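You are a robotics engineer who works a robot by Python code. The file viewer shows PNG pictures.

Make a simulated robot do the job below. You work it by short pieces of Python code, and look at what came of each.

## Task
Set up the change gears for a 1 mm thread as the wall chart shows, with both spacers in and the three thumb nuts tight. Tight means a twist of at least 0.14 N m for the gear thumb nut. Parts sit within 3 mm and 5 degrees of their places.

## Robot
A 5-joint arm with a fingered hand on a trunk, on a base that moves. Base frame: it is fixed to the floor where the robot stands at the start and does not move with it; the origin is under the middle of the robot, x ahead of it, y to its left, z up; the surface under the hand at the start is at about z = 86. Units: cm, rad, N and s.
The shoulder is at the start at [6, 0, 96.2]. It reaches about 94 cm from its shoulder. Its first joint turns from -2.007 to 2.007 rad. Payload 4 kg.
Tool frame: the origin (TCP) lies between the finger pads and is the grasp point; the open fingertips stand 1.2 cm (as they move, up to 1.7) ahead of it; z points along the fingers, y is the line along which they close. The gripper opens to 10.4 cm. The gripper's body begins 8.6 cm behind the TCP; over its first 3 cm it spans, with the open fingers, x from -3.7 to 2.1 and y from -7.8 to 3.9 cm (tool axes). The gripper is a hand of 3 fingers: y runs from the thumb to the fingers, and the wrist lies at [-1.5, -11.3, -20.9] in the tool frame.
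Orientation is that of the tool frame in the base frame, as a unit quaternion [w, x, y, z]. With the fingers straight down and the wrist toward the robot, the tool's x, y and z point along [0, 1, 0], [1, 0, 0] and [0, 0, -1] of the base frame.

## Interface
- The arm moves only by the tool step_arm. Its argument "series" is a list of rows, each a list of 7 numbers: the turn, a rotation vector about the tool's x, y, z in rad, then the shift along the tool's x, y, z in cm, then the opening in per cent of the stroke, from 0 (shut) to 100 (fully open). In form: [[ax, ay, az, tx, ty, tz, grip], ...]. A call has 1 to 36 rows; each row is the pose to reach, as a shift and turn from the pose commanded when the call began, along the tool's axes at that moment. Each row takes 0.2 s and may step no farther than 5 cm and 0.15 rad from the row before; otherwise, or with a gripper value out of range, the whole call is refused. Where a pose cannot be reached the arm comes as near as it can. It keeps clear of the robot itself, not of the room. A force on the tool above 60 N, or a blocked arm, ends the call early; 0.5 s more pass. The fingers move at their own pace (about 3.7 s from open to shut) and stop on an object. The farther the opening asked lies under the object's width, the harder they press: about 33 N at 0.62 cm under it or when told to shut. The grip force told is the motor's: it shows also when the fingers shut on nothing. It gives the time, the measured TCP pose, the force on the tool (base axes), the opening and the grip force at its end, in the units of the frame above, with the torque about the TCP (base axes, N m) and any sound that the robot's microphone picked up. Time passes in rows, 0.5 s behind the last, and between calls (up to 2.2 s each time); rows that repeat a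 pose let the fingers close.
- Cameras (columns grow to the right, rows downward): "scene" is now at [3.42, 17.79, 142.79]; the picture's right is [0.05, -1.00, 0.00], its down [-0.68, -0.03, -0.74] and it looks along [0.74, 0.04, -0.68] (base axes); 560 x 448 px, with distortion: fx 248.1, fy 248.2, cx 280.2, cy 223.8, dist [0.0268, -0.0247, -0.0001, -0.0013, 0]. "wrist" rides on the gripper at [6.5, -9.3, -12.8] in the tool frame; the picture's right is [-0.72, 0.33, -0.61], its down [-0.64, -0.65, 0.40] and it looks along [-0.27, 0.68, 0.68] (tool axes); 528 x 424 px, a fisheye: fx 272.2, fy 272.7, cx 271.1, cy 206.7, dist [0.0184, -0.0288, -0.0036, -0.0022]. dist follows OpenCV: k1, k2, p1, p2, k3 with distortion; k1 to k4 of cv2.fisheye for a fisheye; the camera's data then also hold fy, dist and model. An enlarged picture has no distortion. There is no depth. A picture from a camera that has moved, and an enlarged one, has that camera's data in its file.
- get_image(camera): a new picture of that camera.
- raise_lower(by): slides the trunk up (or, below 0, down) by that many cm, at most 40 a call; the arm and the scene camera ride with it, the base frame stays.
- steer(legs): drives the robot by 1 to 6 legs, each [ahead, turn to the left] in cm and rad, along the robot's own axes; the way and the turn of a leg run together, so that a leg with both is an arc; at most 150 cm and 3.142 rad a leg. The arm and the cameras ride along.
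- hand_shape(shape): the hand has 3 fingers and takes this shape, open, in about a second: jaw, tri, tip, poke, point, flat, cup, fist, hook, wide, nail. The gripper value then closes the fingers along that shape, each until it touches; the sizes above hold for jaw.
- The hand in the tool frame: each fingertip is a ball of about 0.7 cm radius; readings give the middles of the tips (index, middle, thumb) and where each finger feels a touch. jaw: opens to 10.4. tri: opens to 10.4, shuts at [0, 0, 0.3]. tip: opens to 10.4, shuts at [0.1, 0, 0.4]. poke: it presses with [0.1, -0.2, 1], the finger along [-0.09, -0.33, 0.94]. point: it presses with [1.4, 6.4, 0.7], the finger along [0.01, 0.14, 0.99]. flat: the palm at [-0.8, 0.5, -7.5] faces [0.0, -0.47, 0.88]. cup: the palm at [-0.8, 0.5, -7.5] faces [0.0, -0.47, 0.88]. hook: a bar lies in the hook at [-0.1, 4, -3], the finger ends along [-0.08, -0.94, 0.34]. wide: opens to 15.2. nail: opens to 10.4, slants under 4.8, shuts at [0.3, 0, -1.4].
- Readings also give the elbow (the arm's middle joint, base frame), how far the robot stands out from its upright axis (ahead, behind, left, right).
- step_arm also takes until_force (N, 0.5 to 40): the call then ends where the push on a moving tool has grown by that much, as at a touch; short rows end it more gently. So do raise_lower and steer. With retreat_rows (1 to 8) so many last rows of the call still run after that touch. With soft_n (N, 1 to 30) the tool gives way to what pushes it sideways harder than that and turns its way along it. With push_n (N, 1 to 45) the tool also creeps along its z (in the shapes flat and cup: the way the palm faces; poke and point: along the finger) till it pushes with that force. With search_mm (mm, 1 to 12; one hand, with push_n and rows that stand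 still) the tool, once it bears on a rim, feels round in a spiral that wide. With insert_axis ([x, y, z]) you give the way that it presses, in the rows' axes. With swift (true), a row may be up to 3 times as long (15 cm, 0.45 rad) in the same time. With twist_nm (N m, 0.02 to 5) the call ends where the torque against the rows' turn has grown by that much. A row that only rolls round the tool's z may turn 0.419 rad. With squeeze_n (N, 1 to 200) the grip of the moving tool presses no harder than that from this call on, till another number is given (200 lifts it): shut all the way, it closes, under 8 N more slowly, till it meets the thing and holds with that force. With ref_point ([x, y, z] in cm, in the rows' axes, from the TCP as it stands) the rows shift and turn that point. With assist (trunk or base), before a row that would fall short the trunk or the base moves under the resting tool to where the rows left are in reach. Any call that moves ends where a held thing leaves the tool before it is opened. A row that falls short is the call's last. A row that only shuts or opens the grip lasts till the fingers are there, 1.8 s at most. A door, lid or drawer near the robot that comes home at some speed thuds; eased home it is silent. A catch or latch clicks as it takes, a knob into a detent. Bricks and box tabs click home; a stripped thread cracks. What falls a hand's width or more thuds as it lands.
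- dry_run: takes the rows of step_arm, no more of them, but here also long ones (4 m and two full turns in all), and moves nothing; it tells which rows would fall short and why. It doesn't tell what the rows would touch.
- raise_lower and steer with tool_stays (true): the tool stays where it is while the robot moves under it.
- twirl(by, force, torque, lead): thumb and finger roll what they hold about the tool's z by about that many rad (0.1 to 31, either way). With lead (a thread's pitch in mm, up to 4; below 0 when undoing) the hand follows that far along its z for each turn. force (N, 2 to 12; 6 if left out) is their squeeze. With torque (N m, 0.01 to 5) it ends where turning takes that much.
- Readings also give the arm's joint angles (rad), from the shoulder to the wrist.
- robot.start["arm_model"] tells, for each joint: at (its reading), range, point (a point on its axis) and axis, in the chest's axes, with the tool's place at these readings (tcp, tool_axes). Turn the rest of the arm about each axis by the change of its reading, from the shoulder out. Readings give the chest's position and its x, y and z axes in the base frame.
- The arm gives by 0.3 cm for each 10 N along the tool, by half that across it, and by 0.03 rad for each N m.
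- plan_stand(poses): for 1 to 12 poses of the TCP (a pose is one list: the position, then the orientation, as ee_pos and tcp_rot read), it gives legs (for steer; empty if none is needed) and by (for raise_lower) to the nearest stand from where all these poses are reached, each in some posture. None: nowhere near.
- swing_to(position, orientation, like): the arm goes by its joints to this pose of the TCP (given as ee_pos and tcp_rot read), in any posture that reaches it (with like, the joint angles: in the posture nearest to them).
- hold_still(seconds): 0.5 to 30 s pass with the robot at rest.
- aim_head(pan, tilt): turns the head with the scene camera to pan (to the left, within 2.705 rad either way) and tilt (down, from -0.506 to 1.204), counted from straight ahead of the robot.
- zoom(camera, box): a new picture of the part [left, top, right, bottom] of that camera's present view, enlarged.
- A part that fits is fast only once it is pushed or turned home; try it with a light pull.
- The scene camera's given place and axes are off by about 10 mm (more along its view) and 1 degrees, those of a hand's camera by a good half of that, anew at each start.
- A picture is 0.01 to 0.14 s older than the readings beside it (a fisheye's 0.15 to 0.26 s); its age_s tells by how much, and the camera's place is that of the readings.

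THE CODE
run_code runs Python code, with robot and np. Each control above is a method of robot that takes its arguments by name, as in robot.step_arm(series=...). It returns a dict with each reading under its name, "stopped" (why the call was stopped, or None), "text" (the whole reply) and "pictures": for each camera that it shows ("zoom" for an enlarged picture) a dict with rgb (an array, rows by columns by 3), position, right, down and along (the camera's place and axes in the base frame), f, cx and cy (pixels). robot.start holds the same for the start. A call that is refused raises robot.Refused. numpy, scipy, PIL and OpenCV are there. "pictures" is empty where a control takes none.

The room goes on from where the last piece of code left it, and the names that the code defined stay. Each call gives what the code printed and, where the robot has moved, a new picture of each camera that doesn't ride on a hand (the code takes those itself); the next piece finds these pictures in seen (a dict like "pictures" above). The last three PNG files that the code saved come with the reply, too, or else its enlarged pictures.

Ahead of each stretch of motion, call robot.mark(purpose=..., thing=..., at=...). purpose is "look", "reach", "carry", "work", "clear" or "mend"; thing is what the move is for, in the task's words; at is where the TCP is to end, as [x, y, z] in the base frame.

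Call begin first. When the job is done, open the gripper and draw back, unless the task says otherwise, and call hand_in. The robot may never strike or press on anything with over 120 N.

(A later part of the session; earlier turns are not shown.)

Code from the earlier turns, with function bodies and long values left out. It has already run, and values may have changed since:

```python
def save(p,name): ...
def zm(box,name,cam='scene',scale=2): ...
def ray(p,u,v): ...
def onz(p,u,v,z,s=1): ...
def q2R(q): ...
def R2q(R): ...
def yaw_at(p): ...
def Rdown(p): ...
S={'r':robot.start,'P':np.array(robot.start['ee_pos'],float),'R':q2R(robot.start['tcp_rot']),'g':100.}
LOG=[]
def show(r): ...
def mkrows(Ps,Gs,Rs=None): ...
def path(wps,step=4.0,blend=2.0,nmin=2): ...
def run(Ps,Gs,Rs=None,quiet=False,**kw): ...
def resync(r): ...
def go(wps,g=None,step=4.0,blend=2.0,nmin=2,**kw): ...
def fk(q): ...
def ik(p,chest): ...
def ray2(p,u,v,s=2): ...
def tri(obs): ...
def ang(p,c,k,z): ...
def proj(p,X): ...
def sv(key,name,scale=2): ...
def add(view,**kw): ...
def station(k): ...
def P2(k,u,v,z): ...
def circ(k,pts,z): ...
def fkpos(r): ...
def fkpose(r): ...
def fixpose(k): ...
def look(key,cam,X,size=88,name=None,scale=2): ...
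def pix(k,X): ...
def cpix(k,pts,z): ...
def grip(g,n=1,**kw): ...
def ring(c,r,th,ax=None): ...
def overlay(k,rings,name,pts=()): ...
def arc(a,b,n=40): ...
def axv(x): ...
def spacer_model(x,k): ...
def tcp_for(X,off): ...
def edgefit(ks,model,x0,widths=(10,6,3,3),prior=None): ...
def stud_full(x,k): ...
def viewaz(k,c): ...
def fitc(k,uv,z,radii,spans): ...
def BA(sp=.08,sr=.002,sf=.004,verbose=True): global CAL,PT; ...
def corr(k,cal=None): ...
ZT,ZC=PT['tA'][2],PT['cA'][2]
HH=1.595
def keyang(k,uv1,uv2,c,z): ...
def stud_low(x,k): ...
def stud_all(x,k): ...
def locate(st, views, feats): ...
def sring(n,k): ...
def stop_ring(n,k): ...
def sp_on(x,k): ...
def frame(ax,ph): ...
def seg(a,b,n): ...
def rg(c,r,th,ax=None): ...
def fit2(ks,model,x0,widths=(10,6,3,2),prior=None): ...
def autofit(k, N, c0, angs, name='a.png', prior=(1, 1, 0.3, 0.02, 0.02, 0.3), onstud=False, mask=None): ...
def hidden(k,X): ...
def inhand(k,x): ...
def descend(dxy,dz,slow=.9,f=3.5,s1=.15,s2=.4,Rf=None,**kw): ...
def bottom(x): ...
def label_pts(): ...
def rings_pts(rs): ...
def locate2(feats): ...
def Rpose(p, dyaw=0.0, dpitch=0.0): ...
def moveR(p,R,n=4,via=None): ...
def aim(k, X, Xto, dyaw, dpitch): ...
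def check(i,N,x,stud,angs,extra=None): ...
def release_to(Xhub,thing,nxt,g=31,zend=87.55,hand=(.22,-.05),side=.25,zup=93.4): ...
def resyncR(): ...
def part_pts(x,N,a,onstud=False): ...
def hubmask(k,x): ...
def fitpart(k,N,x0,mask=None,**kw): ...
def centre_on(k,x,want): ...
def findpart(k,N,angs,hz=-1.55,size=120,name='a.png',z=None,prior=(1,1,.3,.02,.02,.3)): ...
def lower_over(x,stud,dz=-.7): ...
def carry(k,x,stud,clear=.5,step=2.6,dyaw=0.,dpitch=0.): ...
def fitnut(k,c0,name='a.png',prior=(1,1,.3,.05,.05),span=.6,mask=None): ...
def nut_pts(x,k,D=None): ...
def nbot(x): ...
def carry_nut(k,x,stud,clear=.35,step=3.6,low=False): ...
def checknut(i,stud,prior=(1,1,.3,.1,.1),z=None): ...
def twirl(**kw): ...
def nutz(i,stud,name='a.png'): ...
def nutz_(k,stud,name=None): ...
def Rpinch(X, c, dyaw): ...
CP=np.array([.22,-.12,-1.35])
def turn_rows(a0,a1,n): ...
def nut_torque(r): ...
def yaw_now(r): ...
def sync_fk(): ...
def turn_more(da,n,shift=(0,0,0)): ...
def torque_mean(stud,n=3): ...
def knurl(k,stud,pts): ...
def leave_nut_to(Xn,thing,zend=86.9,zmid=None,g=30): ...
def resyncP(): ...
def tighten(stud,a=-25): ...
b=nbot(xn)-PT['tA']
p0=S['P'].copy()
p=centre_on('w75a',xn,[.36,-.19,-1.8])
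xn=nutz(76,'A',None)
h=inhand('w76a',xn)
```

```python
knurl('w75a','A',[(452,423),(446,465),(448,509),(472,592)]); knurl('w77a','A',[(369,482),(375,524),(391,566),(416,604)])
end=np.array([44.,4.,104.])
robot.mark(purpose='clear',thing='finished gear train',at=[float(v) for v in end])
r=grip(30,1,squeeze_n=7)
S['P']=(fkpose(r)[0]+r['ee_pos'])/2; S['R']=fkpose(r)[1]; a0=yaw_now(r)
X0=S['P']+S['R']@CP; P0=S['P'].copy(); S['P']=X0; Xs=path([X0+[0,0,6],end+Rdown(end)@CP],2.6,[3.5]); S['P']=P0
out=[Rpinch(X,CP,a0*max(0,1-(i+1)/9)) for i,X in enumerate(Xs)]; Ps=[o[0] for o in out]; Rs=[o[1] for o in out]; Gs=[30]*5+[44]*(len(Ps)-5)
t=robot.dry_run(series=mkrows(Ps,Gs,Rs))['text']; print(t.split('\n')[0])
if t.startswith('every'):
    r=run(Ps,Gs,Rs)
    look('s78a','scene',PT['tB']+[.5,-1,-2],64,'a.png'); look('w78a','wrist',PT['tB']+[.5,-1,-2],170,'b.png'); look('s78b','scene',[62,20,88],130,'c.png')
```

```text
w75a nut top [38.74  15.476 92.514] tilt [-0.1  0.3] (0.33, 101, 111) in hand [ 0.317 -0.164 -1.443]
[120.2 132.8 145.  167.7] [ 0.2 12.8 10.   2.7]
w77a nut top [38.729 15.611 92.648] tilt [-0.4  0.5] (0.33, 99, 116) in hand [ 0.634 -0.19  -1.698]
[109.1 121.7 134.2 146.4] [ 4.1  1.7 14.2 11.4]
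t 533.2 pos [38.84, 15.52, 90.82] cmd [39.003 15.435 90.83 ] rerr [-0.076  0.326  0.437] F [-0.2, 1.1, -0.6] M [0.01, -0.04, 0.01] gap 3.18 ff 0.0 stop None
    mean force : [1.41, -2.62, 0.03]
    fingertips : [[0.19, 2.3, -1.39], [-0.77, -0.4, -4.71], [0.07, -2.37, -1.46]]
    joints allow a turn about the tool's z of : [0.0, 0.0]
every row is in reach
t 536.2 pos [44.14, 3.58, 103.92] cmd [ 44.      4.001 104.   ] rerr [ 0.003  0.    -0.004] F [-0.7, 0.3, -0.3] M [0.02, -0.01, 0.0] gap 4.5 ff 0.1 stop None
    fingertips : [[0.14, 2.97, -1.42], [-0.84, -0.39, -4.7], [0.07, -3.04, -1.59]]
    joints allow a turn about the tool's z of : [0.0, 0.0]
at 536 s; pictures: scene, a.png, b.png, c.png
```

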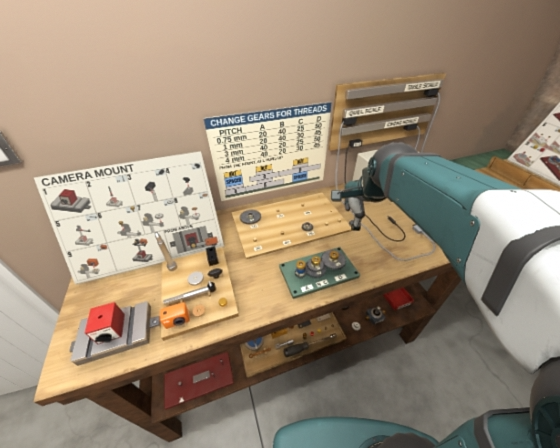

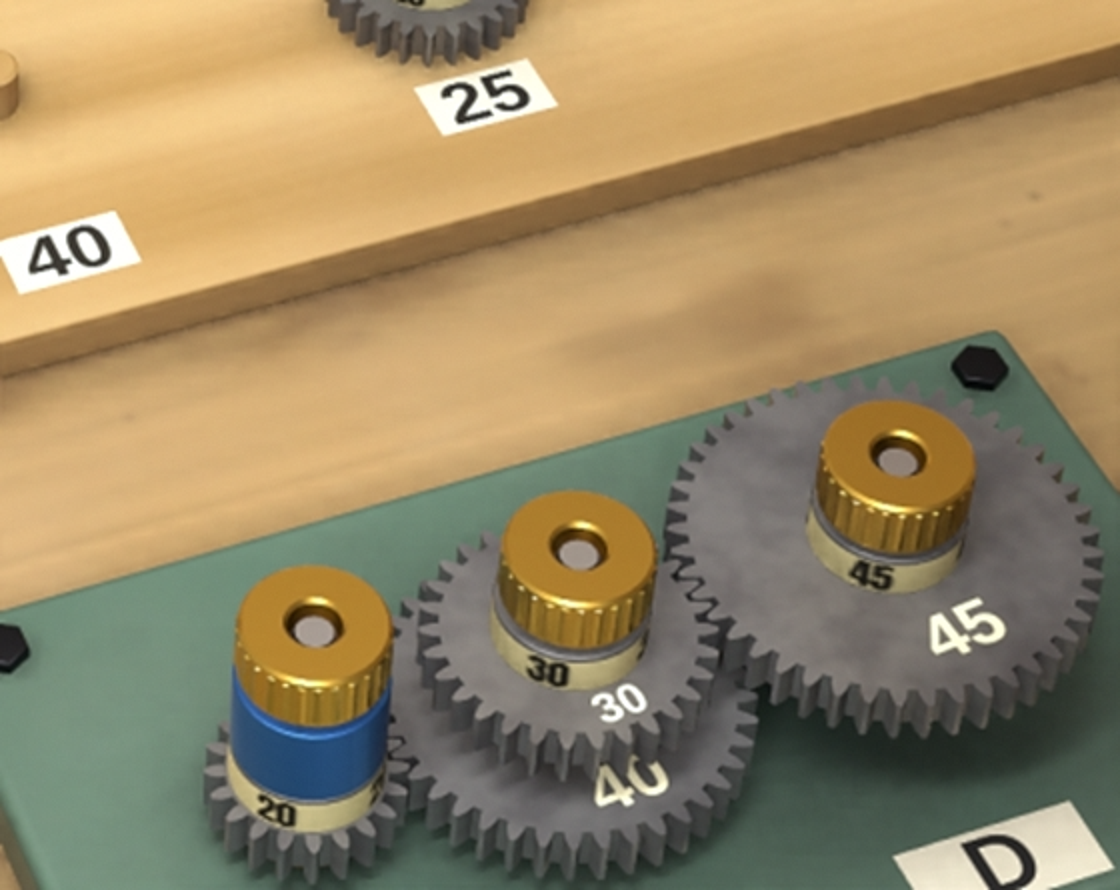

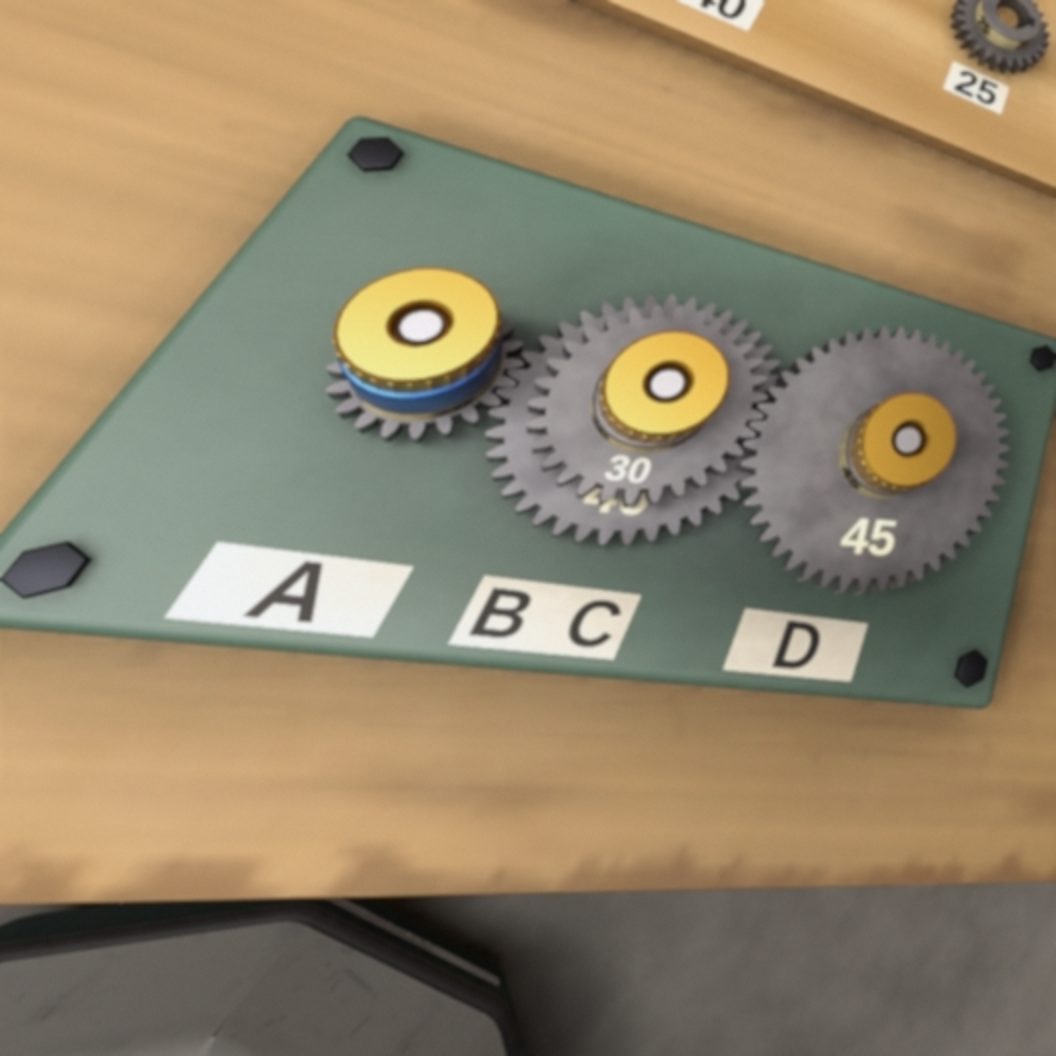

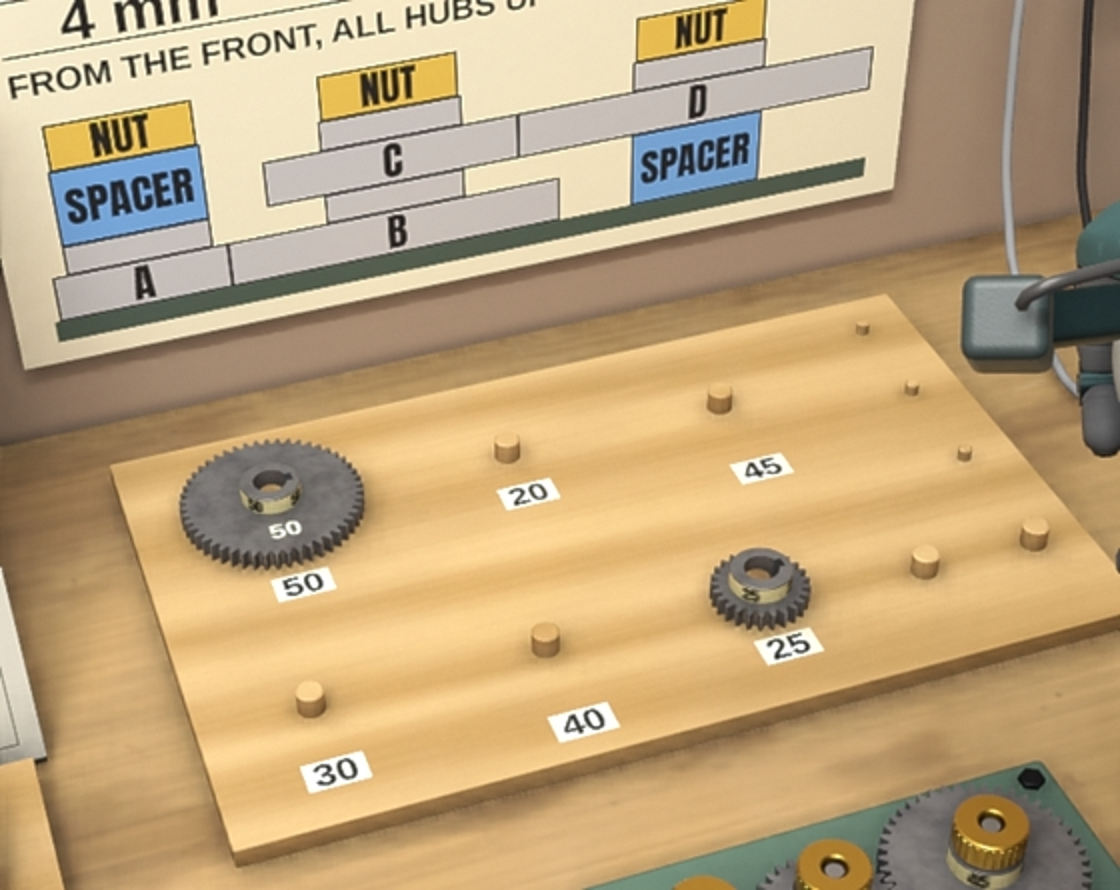

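```python
for n,N,z,ka in (('A',20,ZC+HH,-66.5),('B',40,ZC+HH,-63),('B',30,ZC+2*HH,-63),('D',45,ZC+2*HH,-61.7)):
    x=fitpart('s78a',N,[*PT['t'+n][:2],z,0,0,np.radians(ka)],onstud=True,widths=(3,3,2,2),prior=(.03,.03,.3,.02,.02,.3)); print('   off seat cm',round(x[2]-z,2))
for n in 'ABD': nutz_('s78a',n)
x=autofit('s78b',25,PT['h25'],np.arange(-100,-35,1.),name=None,prior=(1,1,.01,.005,.005,.3)); print(x[:2]-PT['h25'][:2])
x=autofit('s78b',50,PT['h50'],np.arange(-70,-64,1.),name=None,prior=(1,1,.01,.005,.005,.3)); print(x[:2]-PT['h50'][:2])
print({k for r_ in LOG for k in r_ if 'sound' in k or 'heard' in k},[w_ for w_ in('crack','thud','click') if any(w_ in r_['text'] for r_ in LOG)])
_=zm([200,98,335,205],'a.png')
```

```text
s78a N 20 c [38.687 15.518 89.706] tilt deg [ 0.3 -0. ] key -67.6 (0.2, 123, 153) in hand [12.021 -4.829 14.2  ]
   off seat cm -0.03
s78a N 40 c [40.425 11.388 89.747] tilt deg [0.  0.3] key -62.4 (0.21, 170, 280) in hand [ 7.816 -3.282 14.145]
   off seat cm 0.02
s78a N 30 c [40.426 11.418 91.296] tilt deg [0.4 0.2] key -63.3 (0.19, 174, 220) in hand [ 7.848 -3.287 12.596]
   off seat cm -0.03
s78a N 45 c [42.61   6.238 91.339] tilt deg [ 0. -0.] key -61.6 (0.19, 294, 310) in hand [ 2.574 -1.342 12.537]
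   off seat cm 0.01
s78a nut top [38.686 15.508 92.554] tilt [-0.3 -0.4] (0.23, 119, 152) in hand [12.015 -4.846 11.352]
nut bottom below stud top 0.9244945218198097  gap to shoulder 0.00872071604857183
s78a nut top [40.419 11.382 92.548] tilt [-0.2 -0.6] (0.29, 118, 152) in hand [ 7.814 -3.303 11.345]
nut bottom below stud top 0.9311461789320674  gap to shoulder 0.00206905893631415
s78a nut top [42.594  6.225 92.528] tilt [-0.1 -0.3] (0.32, 101, 152) in hand [ 2.563 -1.365 11.347]
nut bottom below stud top 0.9509550504218538  gap to shoulder -0.017739812553472234
s78b N 25 c [59.079 13.166 88.652] tilt deg [ 0.1 -0. ] key -79.0 (0.2, 206, 246) in hand [ 8.741 15.439 15.146]
[-0.069 -0.083]
s78b N 50 c [63.645 33.309 88.652] tilt deg [ 0.  -0.1] key -70.8 (0.44, 279, 426) in hand [28.656 20.917 15.146]
[ 0.034 -0.201]
set() []
at 536 s; pictures: a.png
```

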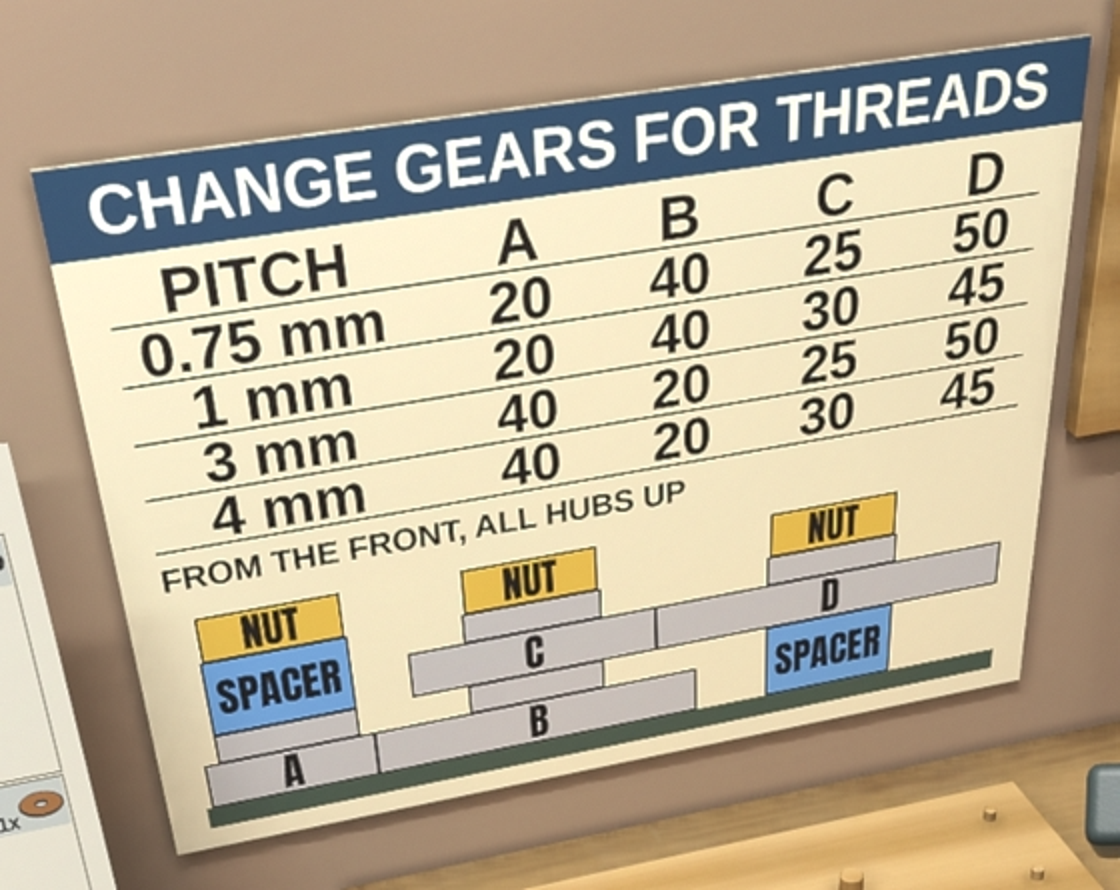

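Request:
hand_in()

```text
Handed in.
```

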